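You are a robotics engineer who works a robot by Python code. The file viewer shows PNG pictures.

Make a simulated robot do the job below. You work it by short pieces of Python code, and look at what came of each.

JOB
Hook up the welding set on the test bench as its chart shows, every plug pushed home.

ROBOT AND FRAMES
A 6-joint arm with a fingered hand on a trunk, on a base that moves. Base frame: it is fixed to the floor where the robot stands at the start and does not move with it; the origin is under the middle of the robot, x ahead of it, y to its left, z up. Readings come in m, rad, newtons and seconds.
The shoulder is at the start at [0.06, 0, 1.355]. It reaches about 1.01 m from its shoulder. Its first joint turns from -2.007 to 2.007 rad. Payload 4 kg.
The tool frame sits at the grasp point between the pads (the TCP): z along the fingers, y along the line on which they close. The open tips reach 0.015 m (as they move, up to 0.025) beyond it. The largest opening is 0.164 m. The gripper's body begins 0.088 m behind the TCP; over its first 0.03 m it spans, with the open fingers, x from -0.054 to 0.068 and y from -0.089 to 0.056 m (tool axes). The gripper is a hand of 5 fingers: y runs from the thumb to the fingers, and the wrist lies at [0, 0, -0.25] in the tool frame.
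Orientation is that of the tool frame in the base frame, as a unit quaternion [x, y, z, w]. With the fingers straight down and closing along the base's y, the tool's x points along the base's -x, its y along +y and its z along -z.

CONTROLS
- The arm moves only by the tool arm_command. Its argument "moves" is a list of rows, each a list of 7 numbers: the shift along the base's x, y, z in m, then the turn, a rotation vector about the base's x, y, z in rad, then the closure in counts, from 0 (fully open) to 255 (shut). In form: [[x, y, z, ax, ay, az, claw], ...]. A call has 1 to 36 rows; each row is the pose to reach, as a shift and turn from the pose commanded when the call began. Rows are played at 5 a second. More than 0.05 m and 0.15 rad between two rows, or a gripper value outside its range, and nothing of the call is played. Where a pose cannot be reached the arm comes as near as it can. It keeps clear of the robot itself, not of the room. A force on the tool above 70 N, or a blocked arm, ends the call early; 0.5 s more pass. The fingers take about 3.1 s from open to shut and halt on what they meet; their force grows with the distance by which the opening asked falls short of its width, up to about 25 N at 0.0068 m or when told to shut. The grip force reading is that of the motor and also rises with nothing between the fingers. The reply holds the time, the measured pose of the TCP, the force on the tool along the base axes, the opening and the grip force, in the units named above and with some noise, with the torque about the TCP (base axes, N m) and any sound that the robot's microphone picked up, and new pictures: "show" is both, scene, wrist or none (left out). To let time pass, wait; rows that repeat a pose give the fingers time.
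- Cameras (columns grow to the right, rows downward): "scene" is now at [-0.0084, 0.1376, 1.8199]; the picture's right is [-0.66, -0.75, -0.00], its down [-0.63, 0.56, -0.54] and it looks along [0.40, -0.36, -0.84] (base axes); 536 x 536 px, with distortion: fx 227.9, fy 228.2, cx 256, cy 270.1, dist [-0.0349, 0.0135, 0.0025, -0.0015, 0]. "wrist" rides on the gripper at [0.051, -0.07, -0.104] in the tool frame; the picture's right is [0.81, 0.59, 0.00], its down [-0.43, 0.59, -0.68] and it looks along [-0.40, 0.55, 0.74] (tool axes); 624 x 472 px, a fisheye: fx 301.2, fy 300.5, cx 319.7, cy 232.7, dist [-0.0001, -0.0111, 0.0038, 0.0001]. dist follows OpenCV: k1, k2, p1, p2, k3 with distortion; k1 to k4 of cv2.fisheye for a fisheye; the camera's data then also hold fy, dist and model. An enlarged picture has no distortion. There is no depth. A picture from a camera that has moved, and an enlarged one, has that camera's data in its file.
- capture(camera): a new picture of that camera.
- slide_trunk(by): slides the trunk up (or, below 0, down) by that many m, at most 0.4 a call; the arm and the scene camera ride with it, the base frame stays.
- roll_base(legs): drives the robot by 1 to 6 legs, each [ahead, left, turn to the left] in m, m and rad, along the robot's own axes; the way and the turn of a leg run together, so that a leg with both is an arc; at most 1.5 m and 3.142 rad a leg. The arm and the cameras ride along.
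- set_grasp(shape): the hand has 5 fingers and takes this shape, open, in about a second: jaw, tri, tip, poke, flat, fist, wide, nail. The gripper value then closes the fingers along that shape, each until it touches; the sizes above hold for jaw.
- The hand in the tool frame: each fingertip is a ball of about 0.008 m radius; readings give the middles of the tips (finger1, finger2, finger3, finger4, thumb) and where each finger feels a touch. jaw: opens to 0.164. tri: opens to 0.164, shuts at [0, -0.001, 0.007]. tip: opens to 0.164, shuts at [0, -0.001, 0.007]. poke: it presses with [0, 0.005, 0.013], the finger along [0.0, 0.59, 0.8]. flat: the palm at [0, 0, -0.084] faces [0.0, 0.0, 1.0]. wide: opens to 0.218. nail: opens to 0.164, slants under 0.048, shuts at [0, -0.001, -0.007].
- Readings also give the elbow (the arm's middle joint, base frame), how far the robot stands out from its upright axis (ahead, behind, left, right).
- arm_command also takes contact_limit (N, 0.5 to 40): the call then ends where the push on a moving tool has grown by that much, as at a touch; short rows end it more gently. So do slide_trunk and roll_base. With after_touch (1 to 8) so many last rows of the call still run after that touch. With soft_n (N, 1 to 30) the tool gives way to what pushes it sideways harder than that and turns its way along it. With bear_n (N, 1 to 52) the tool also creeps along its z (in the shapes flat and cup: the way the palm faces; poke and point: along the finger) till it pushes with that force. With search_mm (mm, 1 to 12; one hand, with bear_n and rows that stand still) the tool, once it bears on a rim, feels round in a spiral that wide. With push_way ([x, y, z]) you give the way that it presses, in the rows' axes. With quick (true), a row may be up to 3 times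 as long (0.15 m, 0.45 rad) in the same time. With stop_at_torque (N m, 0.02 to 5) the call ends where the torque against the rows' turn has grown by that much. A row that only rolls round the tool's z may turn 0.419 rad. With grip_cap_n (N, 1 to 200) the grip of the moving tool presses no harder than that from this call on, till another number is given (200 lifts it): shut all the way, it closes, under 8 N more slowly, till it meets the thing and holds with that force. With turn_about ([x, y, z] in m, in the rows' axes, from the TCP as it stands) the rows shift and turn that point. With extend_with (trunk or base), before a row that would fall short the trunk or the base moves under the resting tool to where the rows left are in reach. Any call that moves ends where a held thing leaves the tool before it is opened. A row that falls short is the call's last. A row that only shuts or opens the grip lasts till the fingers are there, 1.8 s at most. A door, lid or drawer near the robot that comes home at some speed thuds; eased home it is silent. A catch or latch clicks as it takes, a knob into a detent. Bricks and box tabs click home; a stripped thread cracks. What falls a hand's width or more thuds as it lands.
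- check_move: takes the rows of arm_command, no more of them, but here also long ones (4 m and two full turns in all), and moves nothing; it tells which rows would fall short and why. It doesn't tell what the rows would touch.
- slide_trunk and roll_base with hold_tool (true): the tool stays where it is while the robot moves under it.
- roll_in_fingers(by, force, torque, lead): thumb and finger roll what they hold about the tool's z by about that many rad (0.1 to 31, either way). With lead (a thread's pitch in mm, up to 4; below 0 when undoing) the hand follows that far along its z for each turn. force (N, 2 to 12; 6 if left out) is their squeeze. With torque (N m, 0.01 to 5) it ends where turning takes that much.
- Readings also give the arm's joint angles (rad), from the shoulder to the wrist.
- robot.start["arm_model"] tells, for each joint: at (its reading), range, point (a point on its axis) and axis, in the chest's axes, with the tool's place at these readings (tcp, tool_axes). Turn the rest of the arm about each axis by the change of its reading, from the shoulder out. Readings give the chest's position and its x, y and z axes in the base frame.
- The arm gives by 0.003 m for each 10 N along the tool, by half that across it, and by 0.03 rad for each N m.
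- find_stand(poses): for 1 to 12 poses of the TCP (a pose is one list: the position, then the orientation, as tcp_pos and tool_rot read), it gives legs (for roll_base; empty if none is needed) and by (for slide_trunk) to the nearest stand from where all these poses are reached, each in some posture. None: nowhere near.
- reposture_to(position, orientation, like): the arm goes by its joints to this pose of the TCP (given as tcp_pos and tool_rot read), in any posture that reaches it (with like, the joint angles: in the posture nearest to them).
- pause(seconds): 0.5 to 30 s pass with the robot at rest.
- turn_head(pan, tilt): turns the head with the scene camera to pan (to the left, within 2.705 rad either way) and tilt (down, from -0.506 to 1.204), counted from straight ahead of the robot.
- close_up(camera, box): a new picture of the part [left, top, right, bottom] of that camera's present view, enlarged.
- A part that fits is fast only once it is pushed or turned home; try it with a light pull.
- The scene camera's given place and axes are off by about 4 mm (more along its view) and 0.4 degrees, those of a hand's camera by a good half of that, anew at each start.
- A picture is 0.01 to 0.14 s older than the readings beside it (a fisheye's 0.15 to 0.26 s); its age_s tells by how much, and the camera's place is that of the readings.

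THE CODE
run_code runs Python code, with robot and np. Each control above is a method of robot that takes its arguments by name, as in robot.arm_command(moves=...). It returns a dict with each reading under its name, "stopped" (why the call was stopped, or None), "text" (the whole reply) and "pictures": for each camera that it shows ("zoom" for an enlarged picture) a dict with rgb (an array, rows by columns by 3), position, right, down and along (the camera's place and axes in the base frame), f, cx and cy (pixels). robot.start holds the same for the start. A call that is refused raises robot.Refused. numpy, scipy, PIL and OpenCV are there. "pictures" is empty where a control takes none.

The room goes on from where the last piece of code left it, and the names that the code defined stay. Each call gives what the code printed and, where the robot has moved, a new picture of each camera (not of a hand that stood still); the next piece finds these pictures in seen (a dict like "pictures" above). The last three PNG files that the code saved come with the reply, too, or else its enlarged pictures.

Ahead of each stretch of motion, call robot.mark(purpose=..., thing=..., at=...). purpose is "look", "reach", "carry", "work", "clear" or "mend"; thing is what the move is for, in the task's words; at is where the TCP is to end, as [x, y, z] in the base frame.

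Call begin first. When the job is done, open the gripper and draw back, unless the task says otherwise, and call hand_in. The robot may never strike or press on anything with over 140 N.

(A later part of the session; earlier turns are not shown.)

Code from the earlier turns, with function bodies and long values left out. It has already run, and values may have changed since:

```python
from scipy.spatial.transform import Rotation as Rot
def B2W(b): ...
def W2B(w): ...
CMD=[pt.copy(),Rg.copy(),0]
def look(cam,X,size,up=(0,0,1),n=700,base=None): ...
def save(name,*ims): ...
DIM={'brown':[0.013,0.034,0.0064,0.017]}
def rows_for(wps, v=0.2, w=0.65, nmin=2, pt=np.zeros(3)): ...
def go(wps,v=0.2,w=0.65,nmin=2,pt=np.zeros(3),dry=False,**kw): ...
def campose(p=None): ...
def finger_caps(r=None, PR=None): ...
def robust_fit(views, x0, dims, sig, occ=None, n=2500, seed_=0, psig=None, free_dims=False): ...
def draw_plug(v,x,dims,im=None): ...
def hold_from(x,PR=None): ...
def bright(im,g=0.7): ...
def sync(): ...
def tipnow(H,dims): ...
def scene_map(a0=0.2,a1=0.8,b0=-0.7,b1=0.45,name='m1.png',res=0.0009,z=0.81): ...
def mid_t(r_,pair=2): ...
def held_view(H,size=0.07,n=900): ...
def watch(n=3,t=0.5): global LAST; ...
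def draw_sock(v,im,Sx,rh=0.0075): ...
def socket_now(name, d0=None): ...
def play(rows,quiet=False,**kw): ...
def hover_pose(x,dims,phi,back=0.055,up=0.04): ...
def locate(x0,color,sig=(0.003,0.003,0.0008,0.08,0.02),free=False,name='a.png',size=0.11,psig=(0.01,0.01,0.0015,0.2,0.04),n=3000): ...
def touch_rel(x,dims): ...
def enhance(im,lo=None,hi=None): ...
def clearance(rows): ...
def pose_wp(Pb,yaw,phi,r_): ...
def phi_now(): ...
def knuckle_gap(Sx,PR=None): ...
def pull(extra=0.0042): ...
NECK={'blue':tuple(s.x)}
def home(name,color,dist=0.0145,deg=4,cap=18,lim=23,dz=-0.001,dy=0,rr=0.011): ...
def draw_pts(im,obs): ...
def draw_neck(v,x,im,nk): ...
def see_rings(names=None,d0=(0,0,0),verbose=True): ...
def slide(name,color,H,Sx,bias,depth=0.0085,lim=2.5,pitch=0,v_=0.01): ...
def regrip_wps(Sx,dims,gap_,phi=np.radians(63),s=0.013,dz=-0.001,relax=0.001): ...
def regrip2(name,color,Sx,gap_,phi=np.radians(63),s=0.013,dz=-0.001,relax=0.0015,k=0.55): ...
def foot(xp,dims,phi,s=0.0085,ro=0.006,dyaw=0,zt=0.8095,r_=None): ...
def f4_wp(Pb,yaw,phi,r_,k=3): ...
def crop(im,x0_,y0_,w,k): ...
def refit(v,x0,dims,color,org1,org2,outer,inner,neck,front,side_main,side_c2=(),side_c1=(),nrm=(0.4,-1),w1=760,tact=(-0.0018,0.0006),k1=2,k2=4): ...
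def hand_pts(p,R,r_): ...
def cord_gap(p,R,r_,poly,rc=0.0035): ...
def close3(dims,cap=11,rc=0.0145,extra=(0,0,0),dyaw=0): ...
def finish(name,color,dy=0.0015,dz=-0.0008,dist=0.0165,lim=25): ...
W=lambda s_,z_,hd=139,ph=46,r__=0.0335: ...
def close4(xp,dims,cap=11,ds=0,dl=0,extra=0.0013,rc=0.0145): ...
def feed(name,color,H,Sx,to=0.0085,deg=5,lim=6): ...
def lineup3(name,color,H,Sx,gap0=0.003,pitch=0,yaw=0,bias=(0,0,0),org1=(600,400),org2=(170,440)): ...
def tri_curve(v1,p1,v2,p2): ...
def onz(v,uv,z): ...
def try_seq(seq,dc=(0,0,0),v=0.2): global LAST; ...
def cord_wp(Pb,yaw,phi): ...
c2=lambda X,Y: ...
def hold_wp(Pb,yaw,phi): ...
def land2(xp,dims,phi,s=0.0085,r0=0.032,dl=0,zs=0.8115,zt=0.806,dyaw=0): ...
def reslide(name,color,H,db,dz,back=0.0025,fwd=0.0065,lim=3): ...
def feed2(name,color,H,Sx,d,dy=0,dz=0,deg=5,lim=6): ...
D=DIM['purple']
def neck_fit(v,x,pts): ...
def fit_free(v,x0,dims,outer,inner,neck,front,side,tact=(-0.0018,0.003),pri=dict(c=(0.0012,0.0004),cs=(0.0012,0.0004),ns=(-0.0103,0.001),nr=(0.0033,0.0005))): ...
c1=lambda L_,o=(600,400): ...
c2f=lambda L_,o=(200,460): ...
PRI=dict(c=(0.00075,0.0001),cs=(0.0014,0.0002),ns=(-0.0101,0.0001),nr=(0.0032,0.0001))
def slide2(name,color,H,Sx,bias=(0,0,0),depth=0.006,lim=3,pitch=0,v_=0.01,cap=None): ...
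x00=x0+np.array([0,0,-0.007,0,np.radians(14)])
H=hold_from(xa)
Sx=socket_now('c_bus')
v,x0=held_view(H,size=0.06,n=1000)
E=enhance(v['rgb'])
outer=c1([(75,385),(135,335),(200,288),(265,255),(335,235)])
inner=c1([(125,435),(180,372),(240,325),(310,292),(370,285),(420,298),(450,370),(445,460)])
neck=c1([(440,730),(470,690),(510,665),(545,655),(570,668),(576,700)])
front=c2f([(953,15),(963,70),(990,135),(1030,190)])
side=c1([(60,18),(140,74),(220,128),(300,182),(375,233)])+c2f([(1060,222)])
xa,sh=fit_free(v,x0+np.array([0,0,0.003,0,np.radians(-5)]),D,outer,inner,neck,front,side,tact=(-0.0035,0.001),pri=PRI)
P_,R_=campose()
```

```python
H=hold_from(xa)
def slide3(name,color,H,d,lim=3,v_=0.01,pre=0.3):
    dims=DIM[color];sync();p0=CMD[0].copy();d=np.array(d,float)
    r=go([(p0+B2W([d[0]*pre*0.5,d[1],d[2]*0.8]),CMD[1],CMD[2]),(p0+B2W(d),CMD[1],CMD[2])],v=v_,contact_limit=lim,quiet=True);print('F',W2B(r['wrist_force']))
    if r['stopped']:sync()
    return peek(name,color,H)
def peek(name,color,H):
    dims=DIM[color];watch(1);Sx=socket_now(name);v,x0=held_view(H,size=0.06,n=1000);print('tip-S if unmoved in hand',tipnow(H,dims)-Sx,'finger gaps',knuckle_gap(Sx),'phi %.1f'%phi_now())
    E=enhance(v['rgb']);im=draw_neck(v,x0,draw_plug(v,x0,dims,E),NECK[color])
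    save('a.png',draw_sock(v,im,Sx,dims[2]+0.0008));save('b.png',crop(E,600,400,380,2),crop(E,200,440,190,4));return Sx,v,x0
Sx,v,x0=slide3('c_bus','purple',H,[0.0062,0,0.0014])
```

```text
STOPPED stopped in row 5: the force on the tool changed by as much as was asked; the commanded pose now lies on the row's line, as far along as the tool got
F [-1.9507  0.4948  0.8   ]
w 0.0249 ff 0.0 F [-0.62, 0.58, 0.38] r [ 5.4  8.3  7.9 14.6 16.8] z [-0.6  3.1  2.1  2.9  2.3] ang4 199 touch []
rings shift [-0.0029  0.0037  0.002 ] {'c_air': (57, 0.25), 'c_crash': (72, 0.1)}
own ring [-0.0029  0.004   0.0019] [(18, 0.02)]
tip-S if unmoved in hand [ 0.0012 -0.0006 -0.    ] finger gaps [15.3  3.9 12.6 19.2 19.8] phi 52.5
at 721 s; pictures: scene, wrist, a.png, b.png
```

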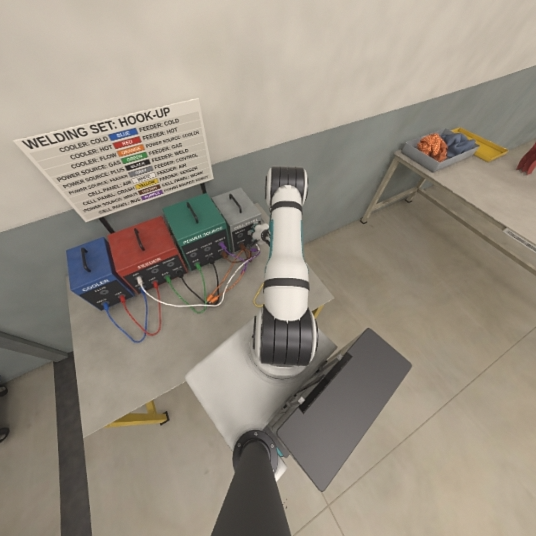

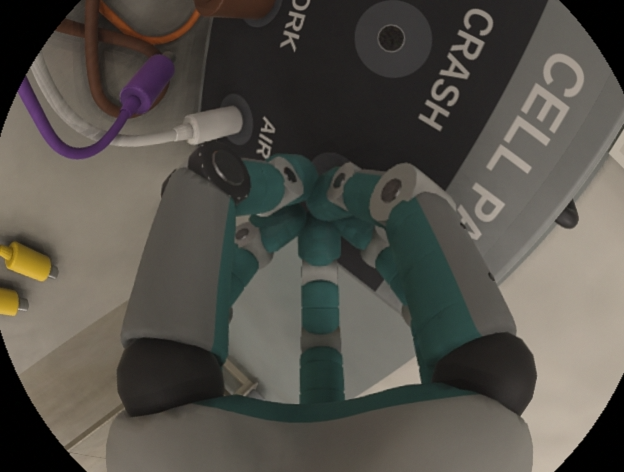

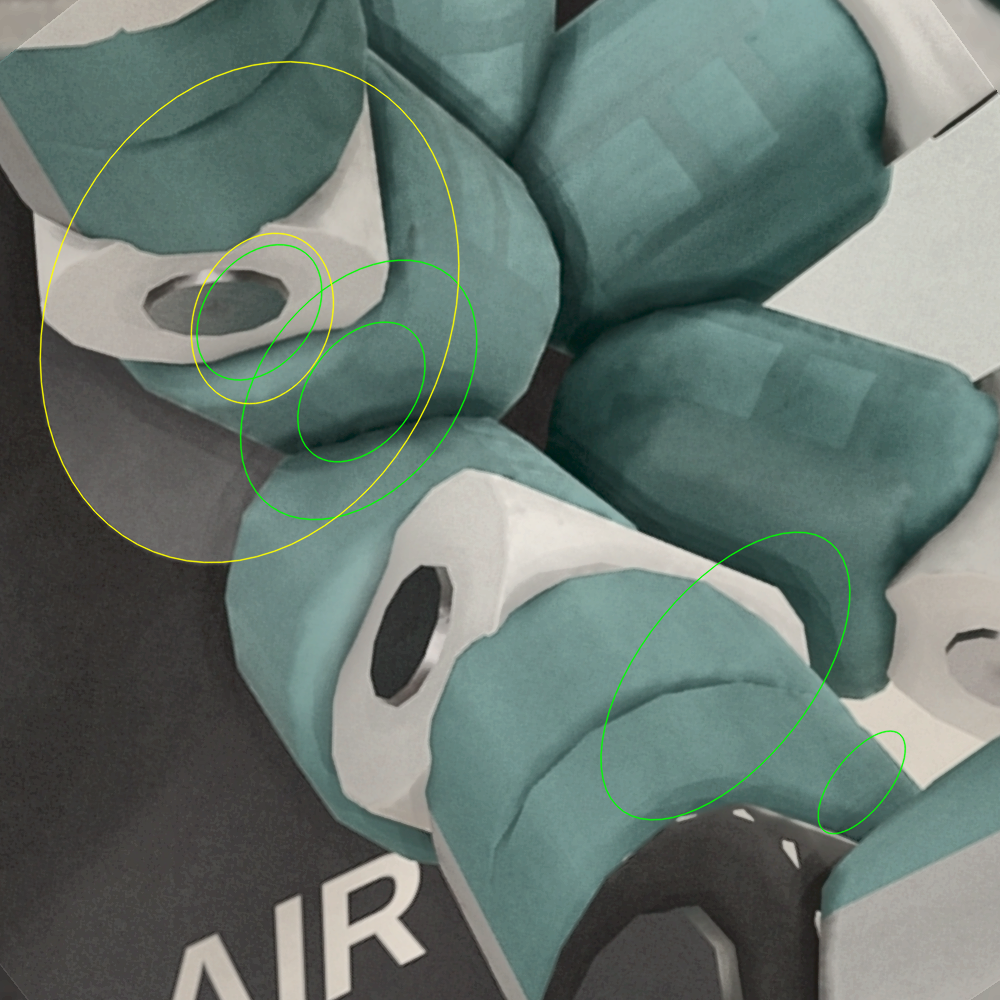

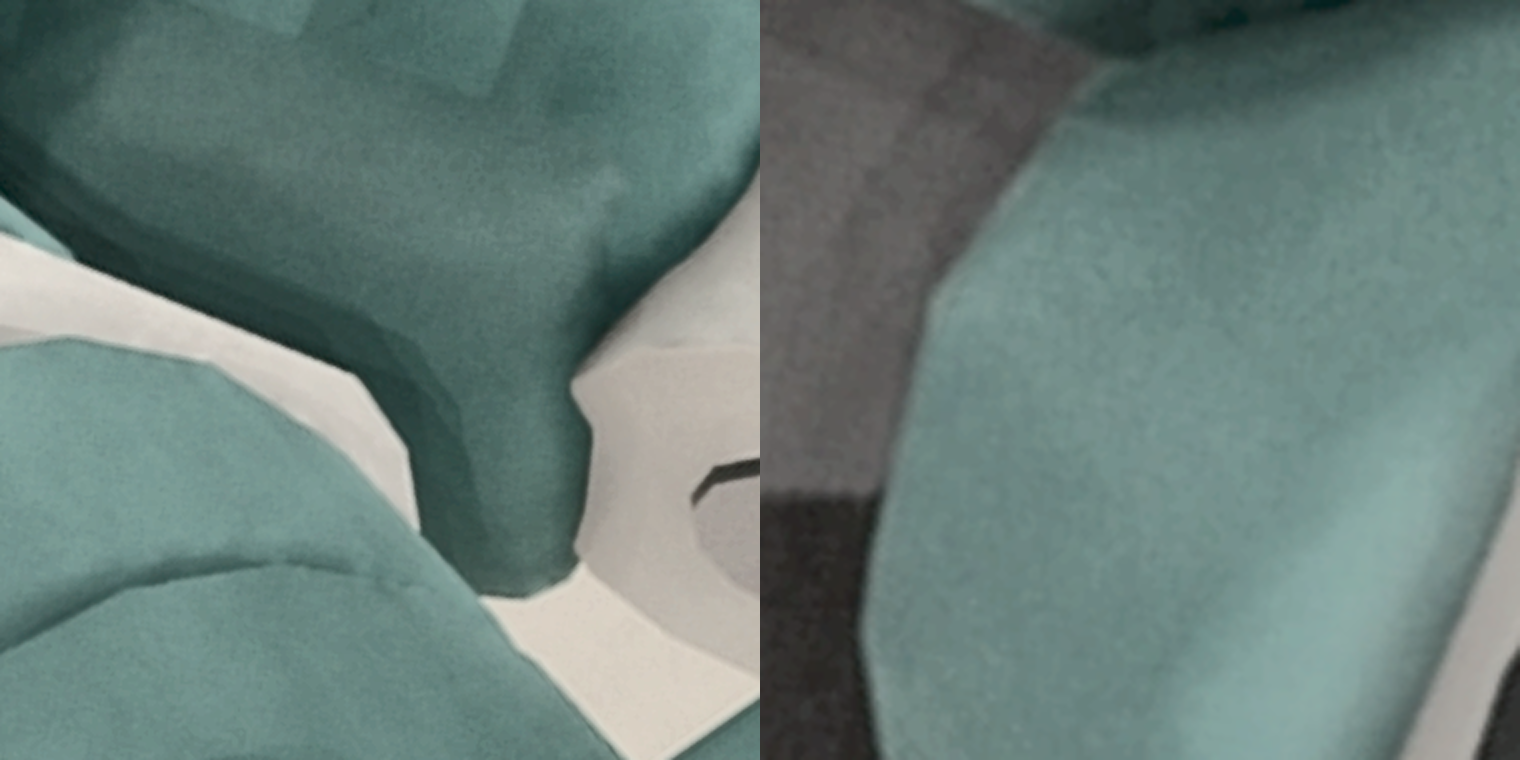

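```python
sync();P_,R_=campose();M=W2B(P_+R_@mid_t(0.016));print(M)
wp=pose_wp(M+[-0.05,0.01,0.012],0,47,0.034)
robot.mark(purpose='mend',thing='purple plug that slipped',at=[float(t) for t in wp[0]])
r=go([wp],v=0.08,quiet=True,grip_cap_n=200);watch(1)
L=scene_map(0.4,0.8,-0.62,-0.1,name='m1.png',res=0.0005,z=0.83)
v=look('wrist',B2W([0.63,-0.42,0.84]),0.22,n=900);save('a.png',bright(v['rgb'],0.7))
```

```text
[ 0.6865 -0.4962  0.9328]
w 0.0544 ff 0.0 F [-0.78, -0.19, 0.14] r [34.7 34.6 34.  33.8 34.2] z [5.8 6.4 6.9 6.  5.4] ang4 199 touch []
at 723 s; pictures: scene, wrist, m1.png, a.png
```

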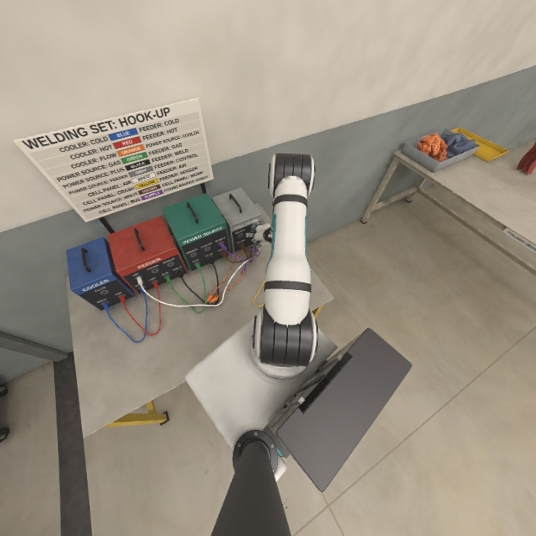

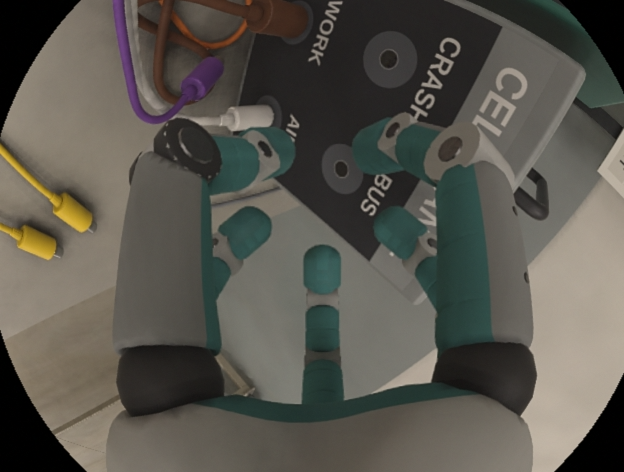

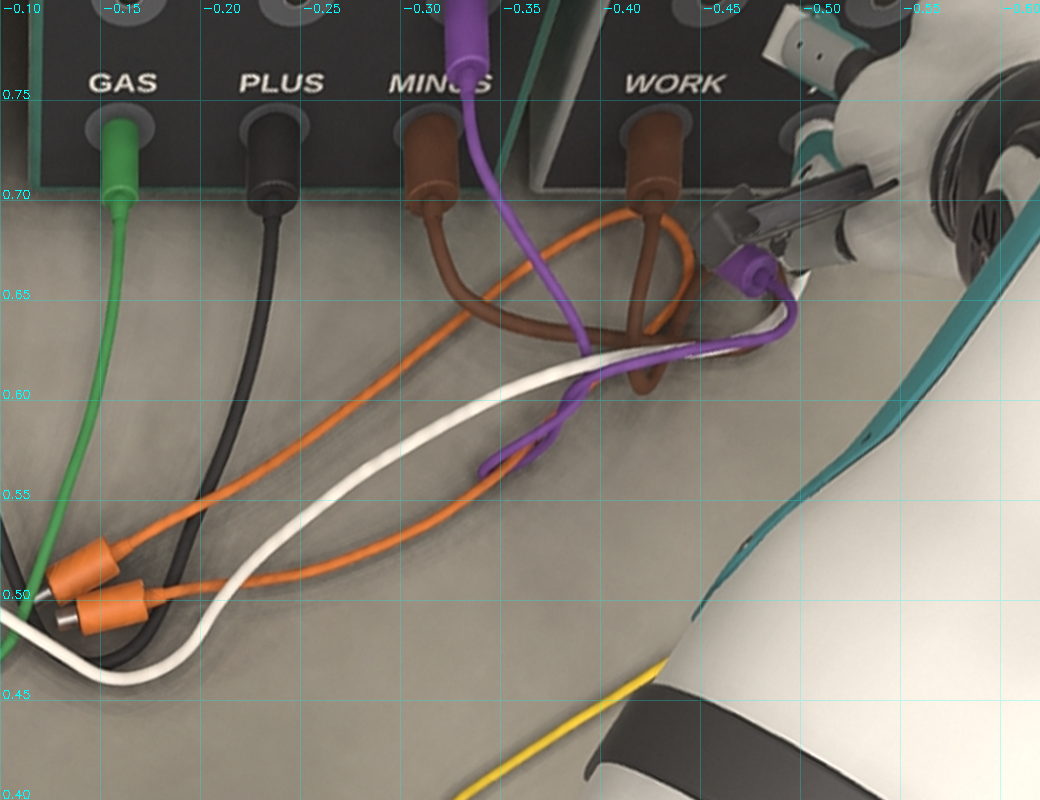

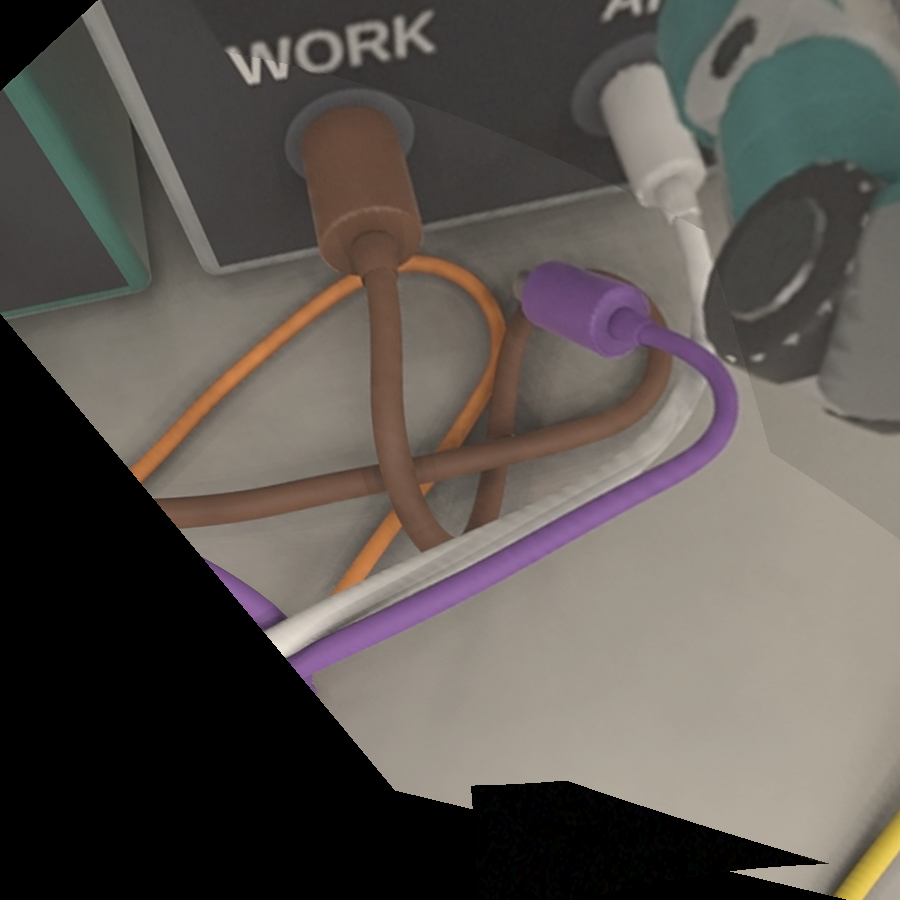

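```python
vs=look('scene',B2W([0.595,-0.38,0.83]),0.12,n=900);vs2=look('scene',B2W([0.61,-0.40,0.83]),0.26,n=900);save('a.png',vs,vs2)
```

```text
at 723 s; pictures: a.png
```

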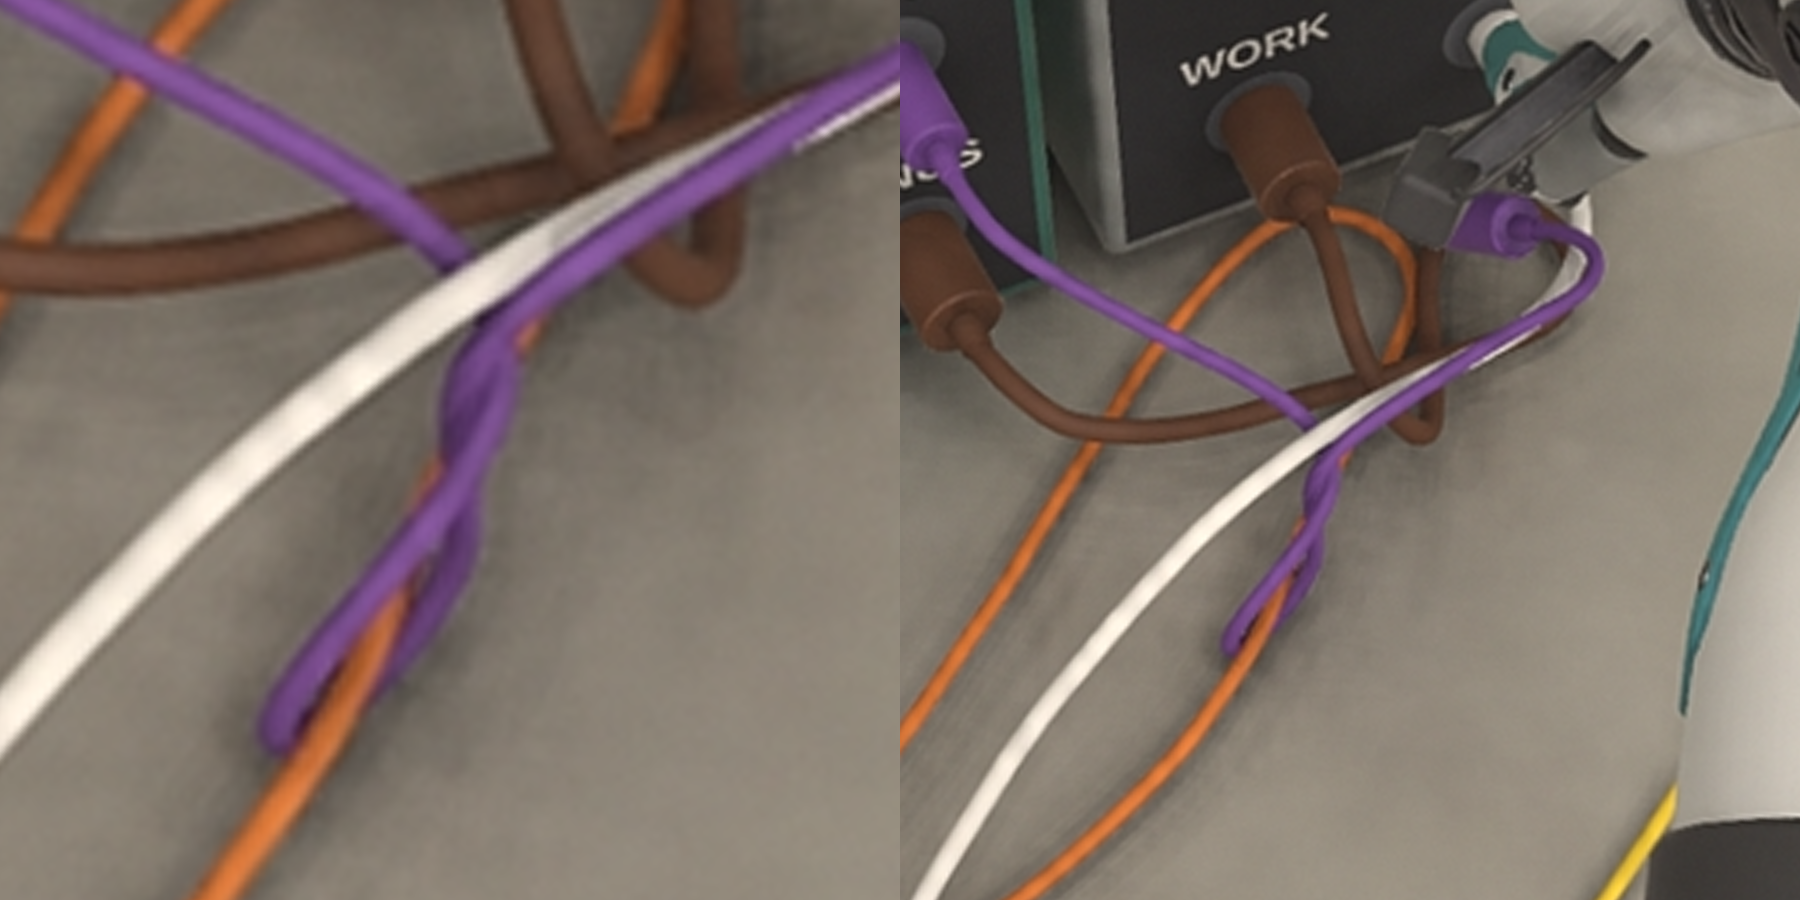

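```python
sync();vs_loop=vs;vw_old=v
wps=[pose_wp([0.575,-0.43,0.95],-15,47,0.03),pose_wp([0.53,-0.335,0.92],-42,46,0.028),pose_wp([0.53,-0.315,0.885],-48,45,0.028)]
robot.mark(purpose='mend',thing='purple lead: unwind it from the orange cord',at=[float(t) for t in wps[-1][0]])
print(try_seq(wps));rows=rows_for(wps);print(clearance(rows).min(0))
purple_poly=[[0.714,-0.309,0.935],[0.668,-0.309,0.935],[0.645,-0.325,0.915],[0.625,-0.37,0.865],[0.60,-0.385,0.825]]
print(min(cord_gap(CMD[0]+r_[:3],Rot.from_rotvec(r_[3:6]).as_matrix()@CMD[1],0.03,purple_poly) for r_ in rows))
r=go(wps,v=0.15,w=0.6,quiet=True);watch(1)
v=look('wrist',B2W([0.59,-0.38,0.83]),0.16,n=900);save('a.png',enhance(v['rgb']),vs_loop['rgb'])
```

```text
(np.float64(6.040956600848271e-06), array([1.16, 1.3 , 0.36, 1.99, 0.54, 2.11]), np.float64(0.6), array([ 0.13,  1.15,  2.06,  0.88, -0.83,  0.71]))
[0.0732 0.0353]
(np.float64(62.9), 'f1.1')
w 0.0403 ff 0.1 F [0.11, 0.25, 0.17] r [27.  27.  27.3 28.2 28.3] z [7.6 6.9 5.8 7.  6.8] ang4 198 touch []
at 727 s; pictures: scene, wrist, a.png
```

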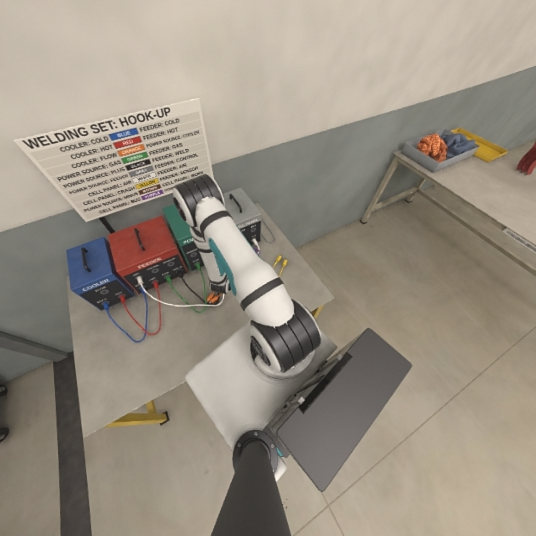

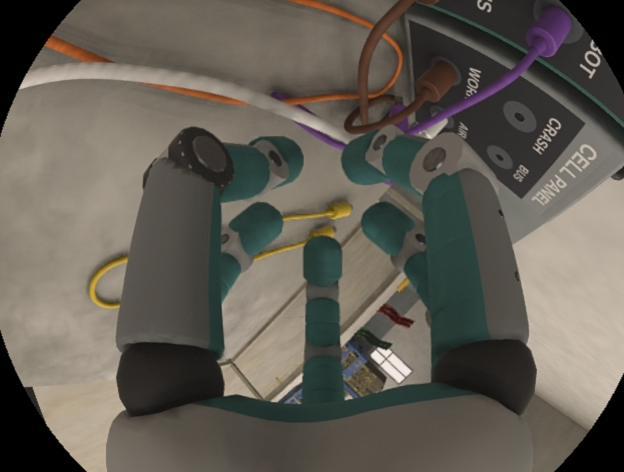

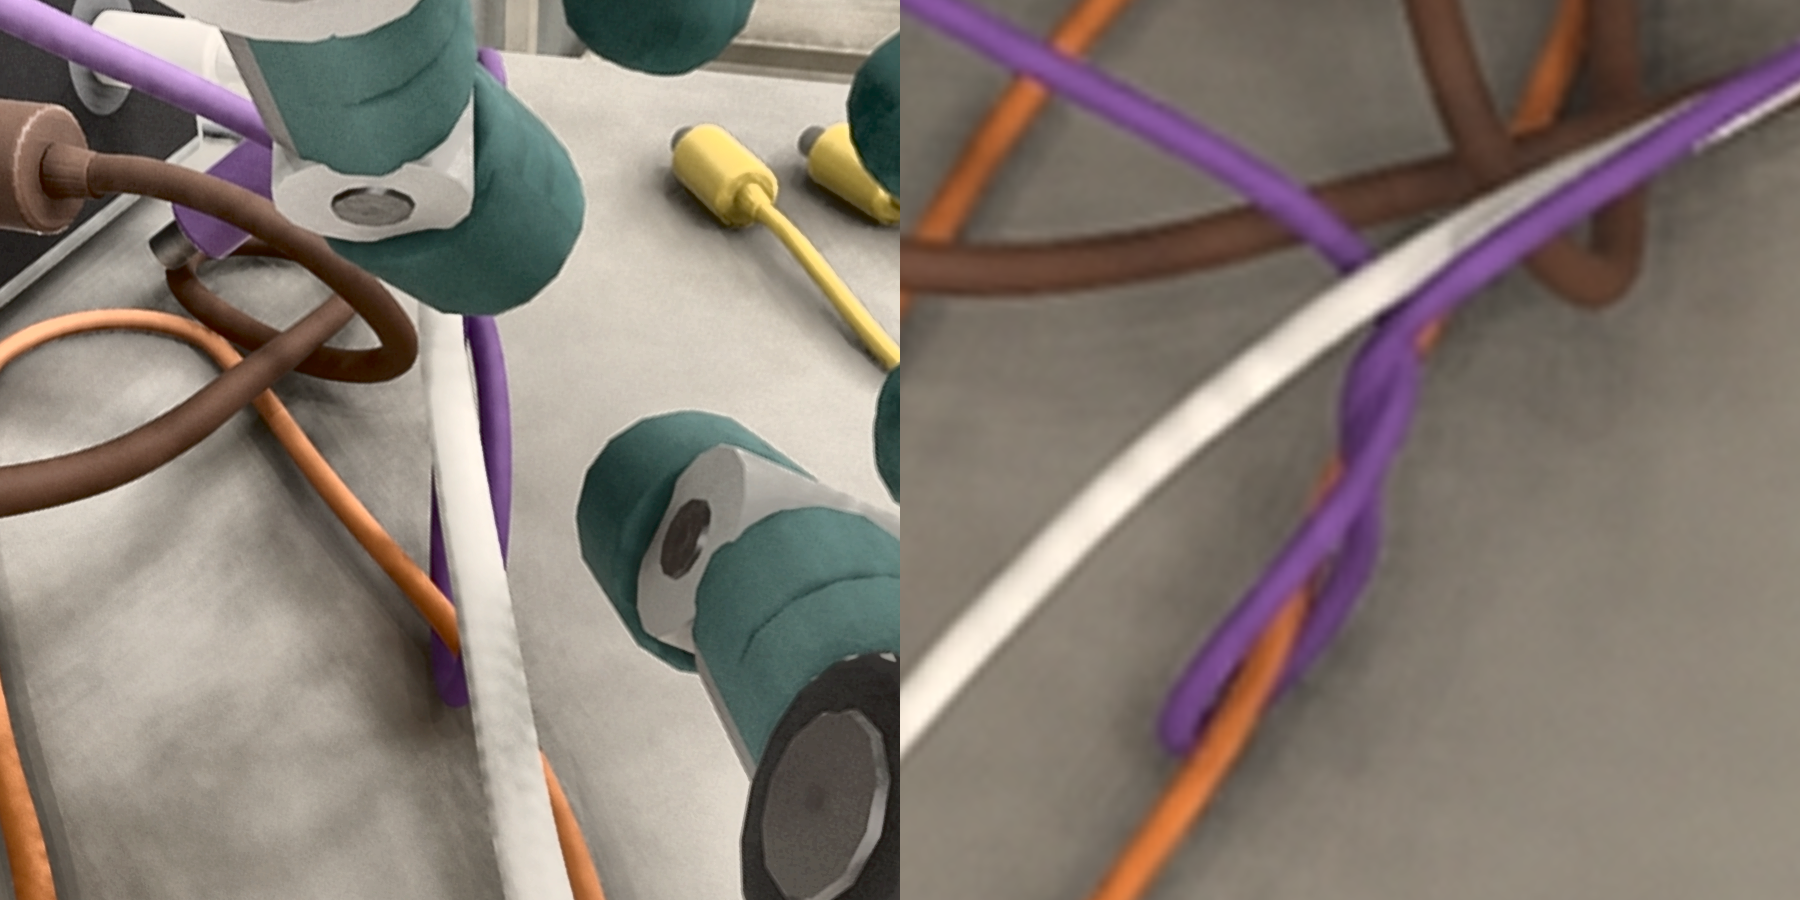

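```python
im=vs_loop['rgb'];c_=crop(im,300,200,400,2.25).astype(float)
g=c_[...,2];lo,hi=40,190;ce=np.clip((c_-lo)/(hi-lo),0,1)**0.8*255
v2=look('wrist',B2W([0.585,-0.365,0.825]),0.075,n=900)
save('a.png',ce.astype(np.uint8),enhance(v2['rgb']))
print(W2B(v['position']))
Wt=tri_curve(v,[(535,880),(515,720),(480,560),(450,420),(440,330)],vs_loop,[(10,730),(150,570),(300,425),(460,300),(600,205),(780,100)]);print(Wt)
print(tri_curve(v,[(452,695),(500,540),(498,470),(495,400),(483,340)],vs_loop,[(280,730),(350,620),(440,500),(490,410),(500,350),(580,265),(720,165),(880,60)]))
print(tri_curve(v,[(448,680),(441,600),(438,520)],vs_loop,[(285,735),(400,670),(465,560),(465,470),(455,400),(490,335)]))
print(tri_curve(v,[(20,15),(130,70),(250,120)],vs_loop,[(10,10),(150,70),(300,150),(420,220),(465,265)]))
print(tri_curve(v,[(300,450),(380,545),(440,615),(565,800),(590,890)],vs_loop,[(660,30),(630,120),(530,340),(425,490),(385,630),(330,730),(215,890)]))
```

```text
[ 0.5342 -0.1984  0.9603]
[[ 0.553  -0.2933  0.8335  0.0241]
 [ 0.5581 -0.3016  0.8501  0.0079]
 [ 0.566  -0.314   0.8622  0.0001]
 [ 0.5767 -0.3366  0.866   0.0001]
 [ 0.5842 -0.356   0.8681  0.0001]]
[[ 0.58   -0.3485  0.8026  0.0001]
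 [ 0.5742 -0.3559  0.8316  0.0001]
 [ 0.5771 -0.3647  0.8387  0.0001]
 [ 0.5802 -0.3734  0.8463  0.    ]
 [ 0.5845 -0.381   0.8528  0.    ]]
[[ 0.5843 -0.3603  0.7936  0.0001]
 [ 0.591  -0.3774  0.7968  0.0001]
 [ 0.5927 -0.3812  0.8128  0.    ]]
[[ 0.6288 -0.3326  0.9159  0.0022]
 [ 0.6222 -0.3444  0.9062  0.0001]
 [ 0.6128 -0.3586  0.8956  0.0001]]
[[ 0.636  -0.4159  0.7972  0.0002]
 [ 0.6039 -0.3797  0.8054  0.0001]
 [ 0.5879 -0.367   0.8027  0.0001]
 [ 0.5561 -0.3283  0.8071  0.0018]
 [ 0.5502 -0.3218  0.7963  0.0146]]
at 727 s; pictures: a.png
```

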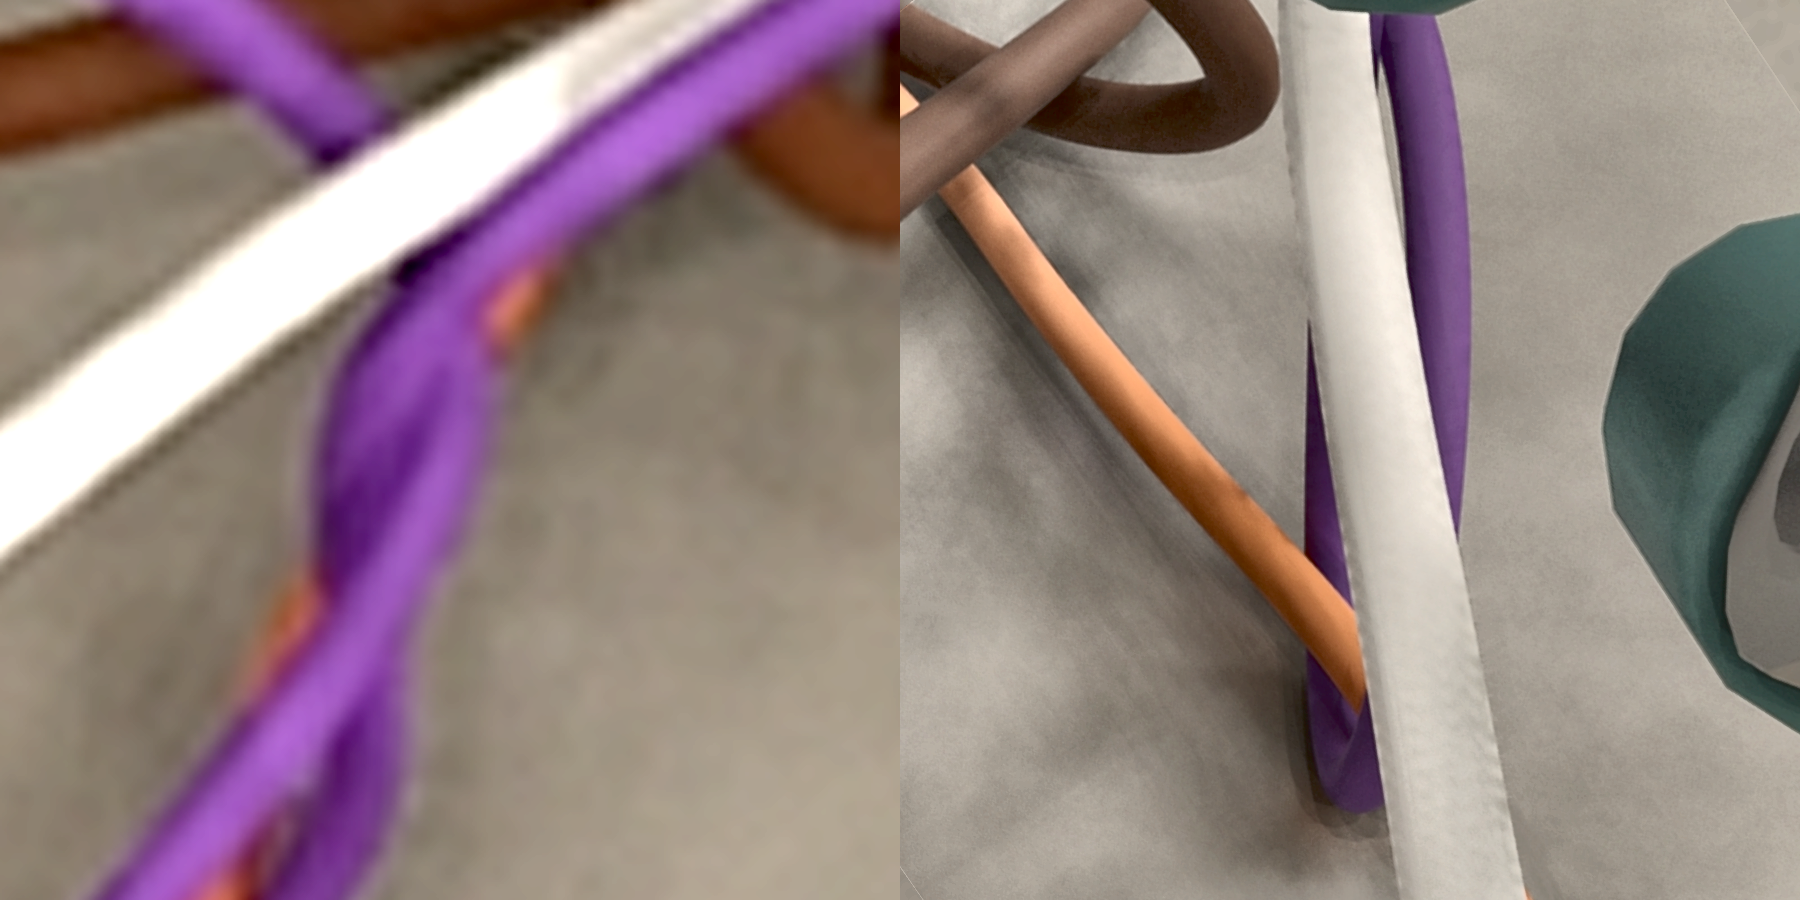

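```python
ow=[(320,660),(420,612),(520,560),(620,505),(690,462),(722,425),(722,385),(695,350),(650,335)]
osn=[(440,440),(520,385),(600,335),(660,298),(695,268),(690,240),(660,226),(630,222)]
Tl=tri_curve(vw_old,ow,vs2,osn);print(Tl)
Wl=tri_curve(vw_old,[(290,640),(400,585),(520,525),(620,470),(680,420),(703,360),(700,290)],vs2,[(300,520),(400,445),(500,385),(600,330),(650,290),(680,250),(680,205)]);print(Wl)
for vv in (vw_old,vs2,v):vv.setdefault('caps',None)
x0=np.r_[0.652,-0.472,0.86,np.radians(50),np.radians(-45)]
try:
    vw_old['tool']=campose();vw_old['caps']=finger_caps()
    xh,dm,ims=robust_fit([vw_old,vs2],x0,D,(0.006,0.006,0.008,0.25,0.25),psig=(0.03,0.03,0.03,1,1),n=6000);print(xh[:3],np.degrees(xh[3:]));save('a.png',bright(ims[0],0.7),ims[1])
except Exception as e:print(e)
```

```text
[[ 0.5814 -0.3848  0.8832  0.0001]
 [ 0.5842 -0.403   0.8872  0.0001]
 [ 0.5887 -0.4218  0.8867  0.0002]
 [ 0.5945 -0.4425  0.8843  0.0002]
 [ 0.6005 -0.4595  0.8797  0.0001]
 [ 0.6097 -0.4731  0.8694  0.0001]
 [ 0.5939 -0.4461  0.9314  0.    ]
 [ 0.6126 -0.4584  0.9025  0.    ]
 [ 0.7121 -0.5326  0.7111  0.    ]]
[[ 0.5859 -0.3805  0.8831  0.0001]
 [ 0.5908 -0.4008  0.8818  0.0002]
 [ 0.5976 -0.4253  0.8762  0.    ]
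 [ 0.605  -0.4488  0.8712  0.0001]
 [ 0.614  -0.4662  0.8666  0.    ]
 [ 0.6359 -0.4867  0.8447  0.0001]
 [ 0.6658 -0.5033  0.8256  0.0013]]
n 55 med err mm 0.06
n 29 med err mm 0.36
[ 0.6461 -0.4629  0.8596] [  9.8468 -46.3494]
at 727 s; pictures: a.png
```

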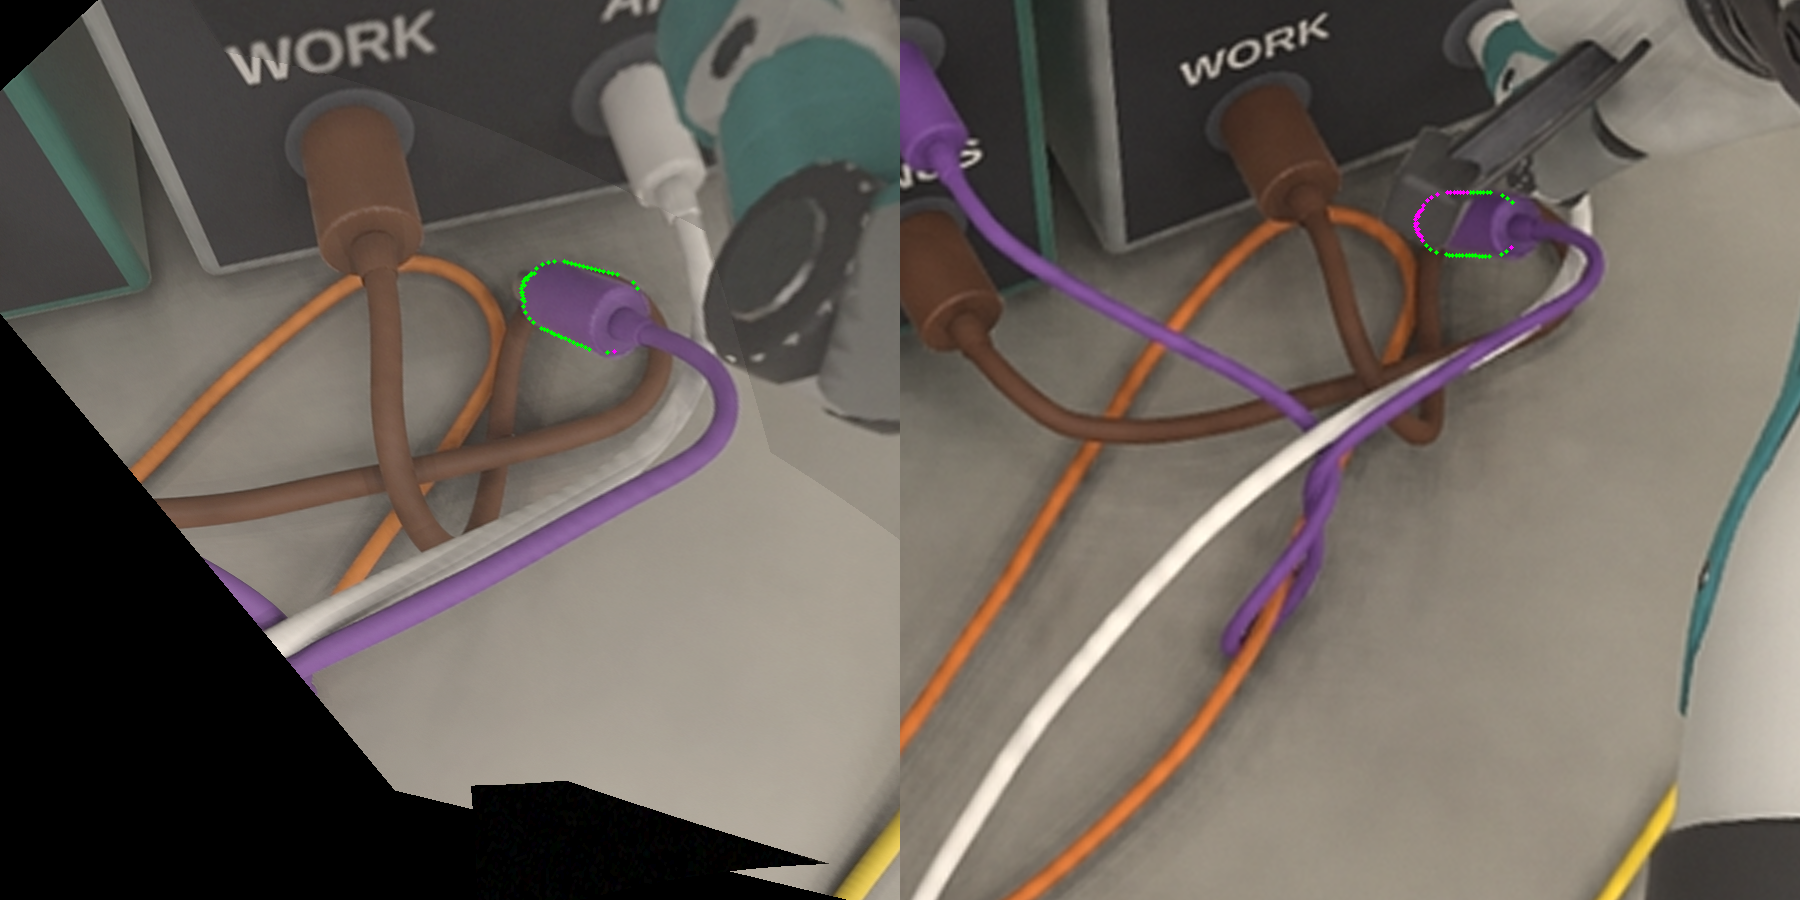

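```python
sync();D=DIM['orange']
xo1=np.r_[0.538,-0.157,0.814,np.radians(118),0]
wps=[pose_wp([0.505,-0.27,0.94],-10,38,0.03),pose_wp([0.51,-0.22,0.94],60,32,0.03),hover_pose(xo1,D,np.radians(32),back=0.028,up=0.055)]
print(try_seq(wps));rows=rows_for(wps);print(len(rows),clearance(rows).min(0))
purple_poly=[[0.714,-0.309,0.935],[0.668,-0.309,0.935],[0.645,-0.32,0.925],[0.622,-0.344,0.906],[0.60,-0.372,0.88],[0.585,-0.38,0.86]]
print(min(cord_gap(CMD[0]+r_[:3],Rot.from_rotvec(r_[3:6]).as_matrix()@CMD[1],0.034,purple_poly) for r_ in rows))
print(robot.check_move(moves=[list(map(float,r_)) for r_ in rows])['text'][:300])
for y_,P in [(118,[0.535,-0.15,0.815]),(115,[0.47,-0.02,0.88]),(110,[0.40,0.15,0.86]),(105,[0.35,0.33,0.86]),(105,[0.33,0.42,0.9])]:
    wps.append(pose_wp(P,y_,32,0.02));print(try_seq(wps))
```

```text
(np.float64(9.335430716980961e-06), array([1.48, 1.21, 0.23, 0.36, 0.57, 1.94]), np.float64(0.54), array([ 0.32,  1.23,  1.53, -2.5 , -0.83,  1.06]))
24 [0.0575 0.0478]
(np.float64(55.6), 'f1.2')
every row is in reach
fingertips at the last pose, as now bent (base frame): [[0.465, -0.269, 0.888], [0.486, -0.247, 0.898], [0.516, -0.255, 0.89], [0.514, -0.283, 0.872], [0.482, -0.292, 0.873]]
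(np.float64(9.177991555563587e-06), array([1.48, 1.22, 0.23, 0.37, 0.57, 1.92]), np.float64(0.54), array([ 0.29,  1.38,  1.43, -2.45, -0.78,  1.03]))
(np.float64(9.046616593980534e-06), array([1.48, 1.22, 0.23, 0.38, 0.57, 1.92]), np.float64(0.54), array([ 0.02,  1.14,  1.79, -2.09, -0.64,  0.97]))
(np.float64(8.142573639379281e-06), array([1.48, 1.22, 0.23, 0.37, 0.57, 1.92]), np.float64(0.54), array([-0.39,  1.19,  1.78, -1.59, -0.54,  0.95]))
(np.float64(8.09010547786489e-06), array([1.22, 1.22, 0.23, 0.37, 0.57, 1.62]), np.float64(0.42), array([-0.73,  1.27,  1.5 , -1.55, -0.42,  1.38]))
(np.float64(8.72213383881282e-06), array([1.11, 1.22, 0.23, 0.37, 0.57, 1.13]), np.float64(0.4), array([-0.85,  1.27,  1.3 , -1.91, -0.4 ,  1.87]))
at 727 s; pictures: scene, wrist
```

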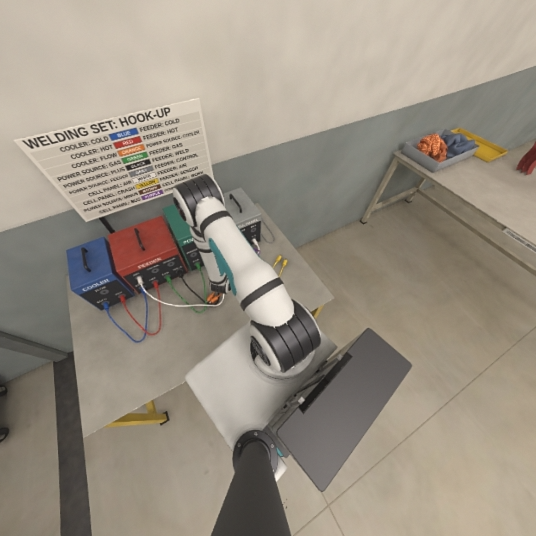

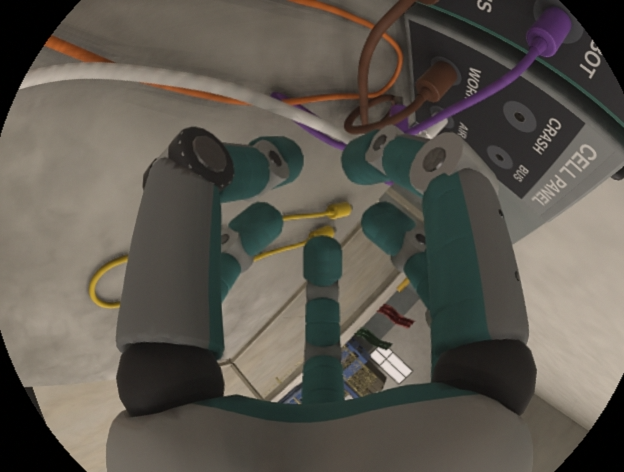

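```python
robot.mark(purpose='reach',thing='orange plug (to draw its lead out of the purple loop)',at=[float(t) for t in B2W(xo1[:3])])
r=go(wps[:3],v=0.2,w=0.7,quiet=True);watch(1)
xo1,v=locate(xo1,'orange',sig=(0.004,0.004,0.003,0.12,0.1),psig=(0.02,0.02,0.005,0.4,0.3),n=4000)
vw=look('wrist',B2W([0.53,-0.17,0.81]),0.18,n=900);save('b.png',bright(vw['rgb'],0.8))
```

```text
w 0.0537 ff 0.0 F [-0.08, 0.18, 0.12] r [34.8 33.9 35.7 34.4 34.9] z [6.7 7.3 7.9 7.9 7.1] ang4 197 touch []
n 48 med err mm 0.08
orange [ 0.5299 -0.1591  0.8188] [117.9899  -4.3508] [0.0093 0.034  0.005  0.0115]
at 733 s; pictures: scene, wrist, a.png, b.png
```

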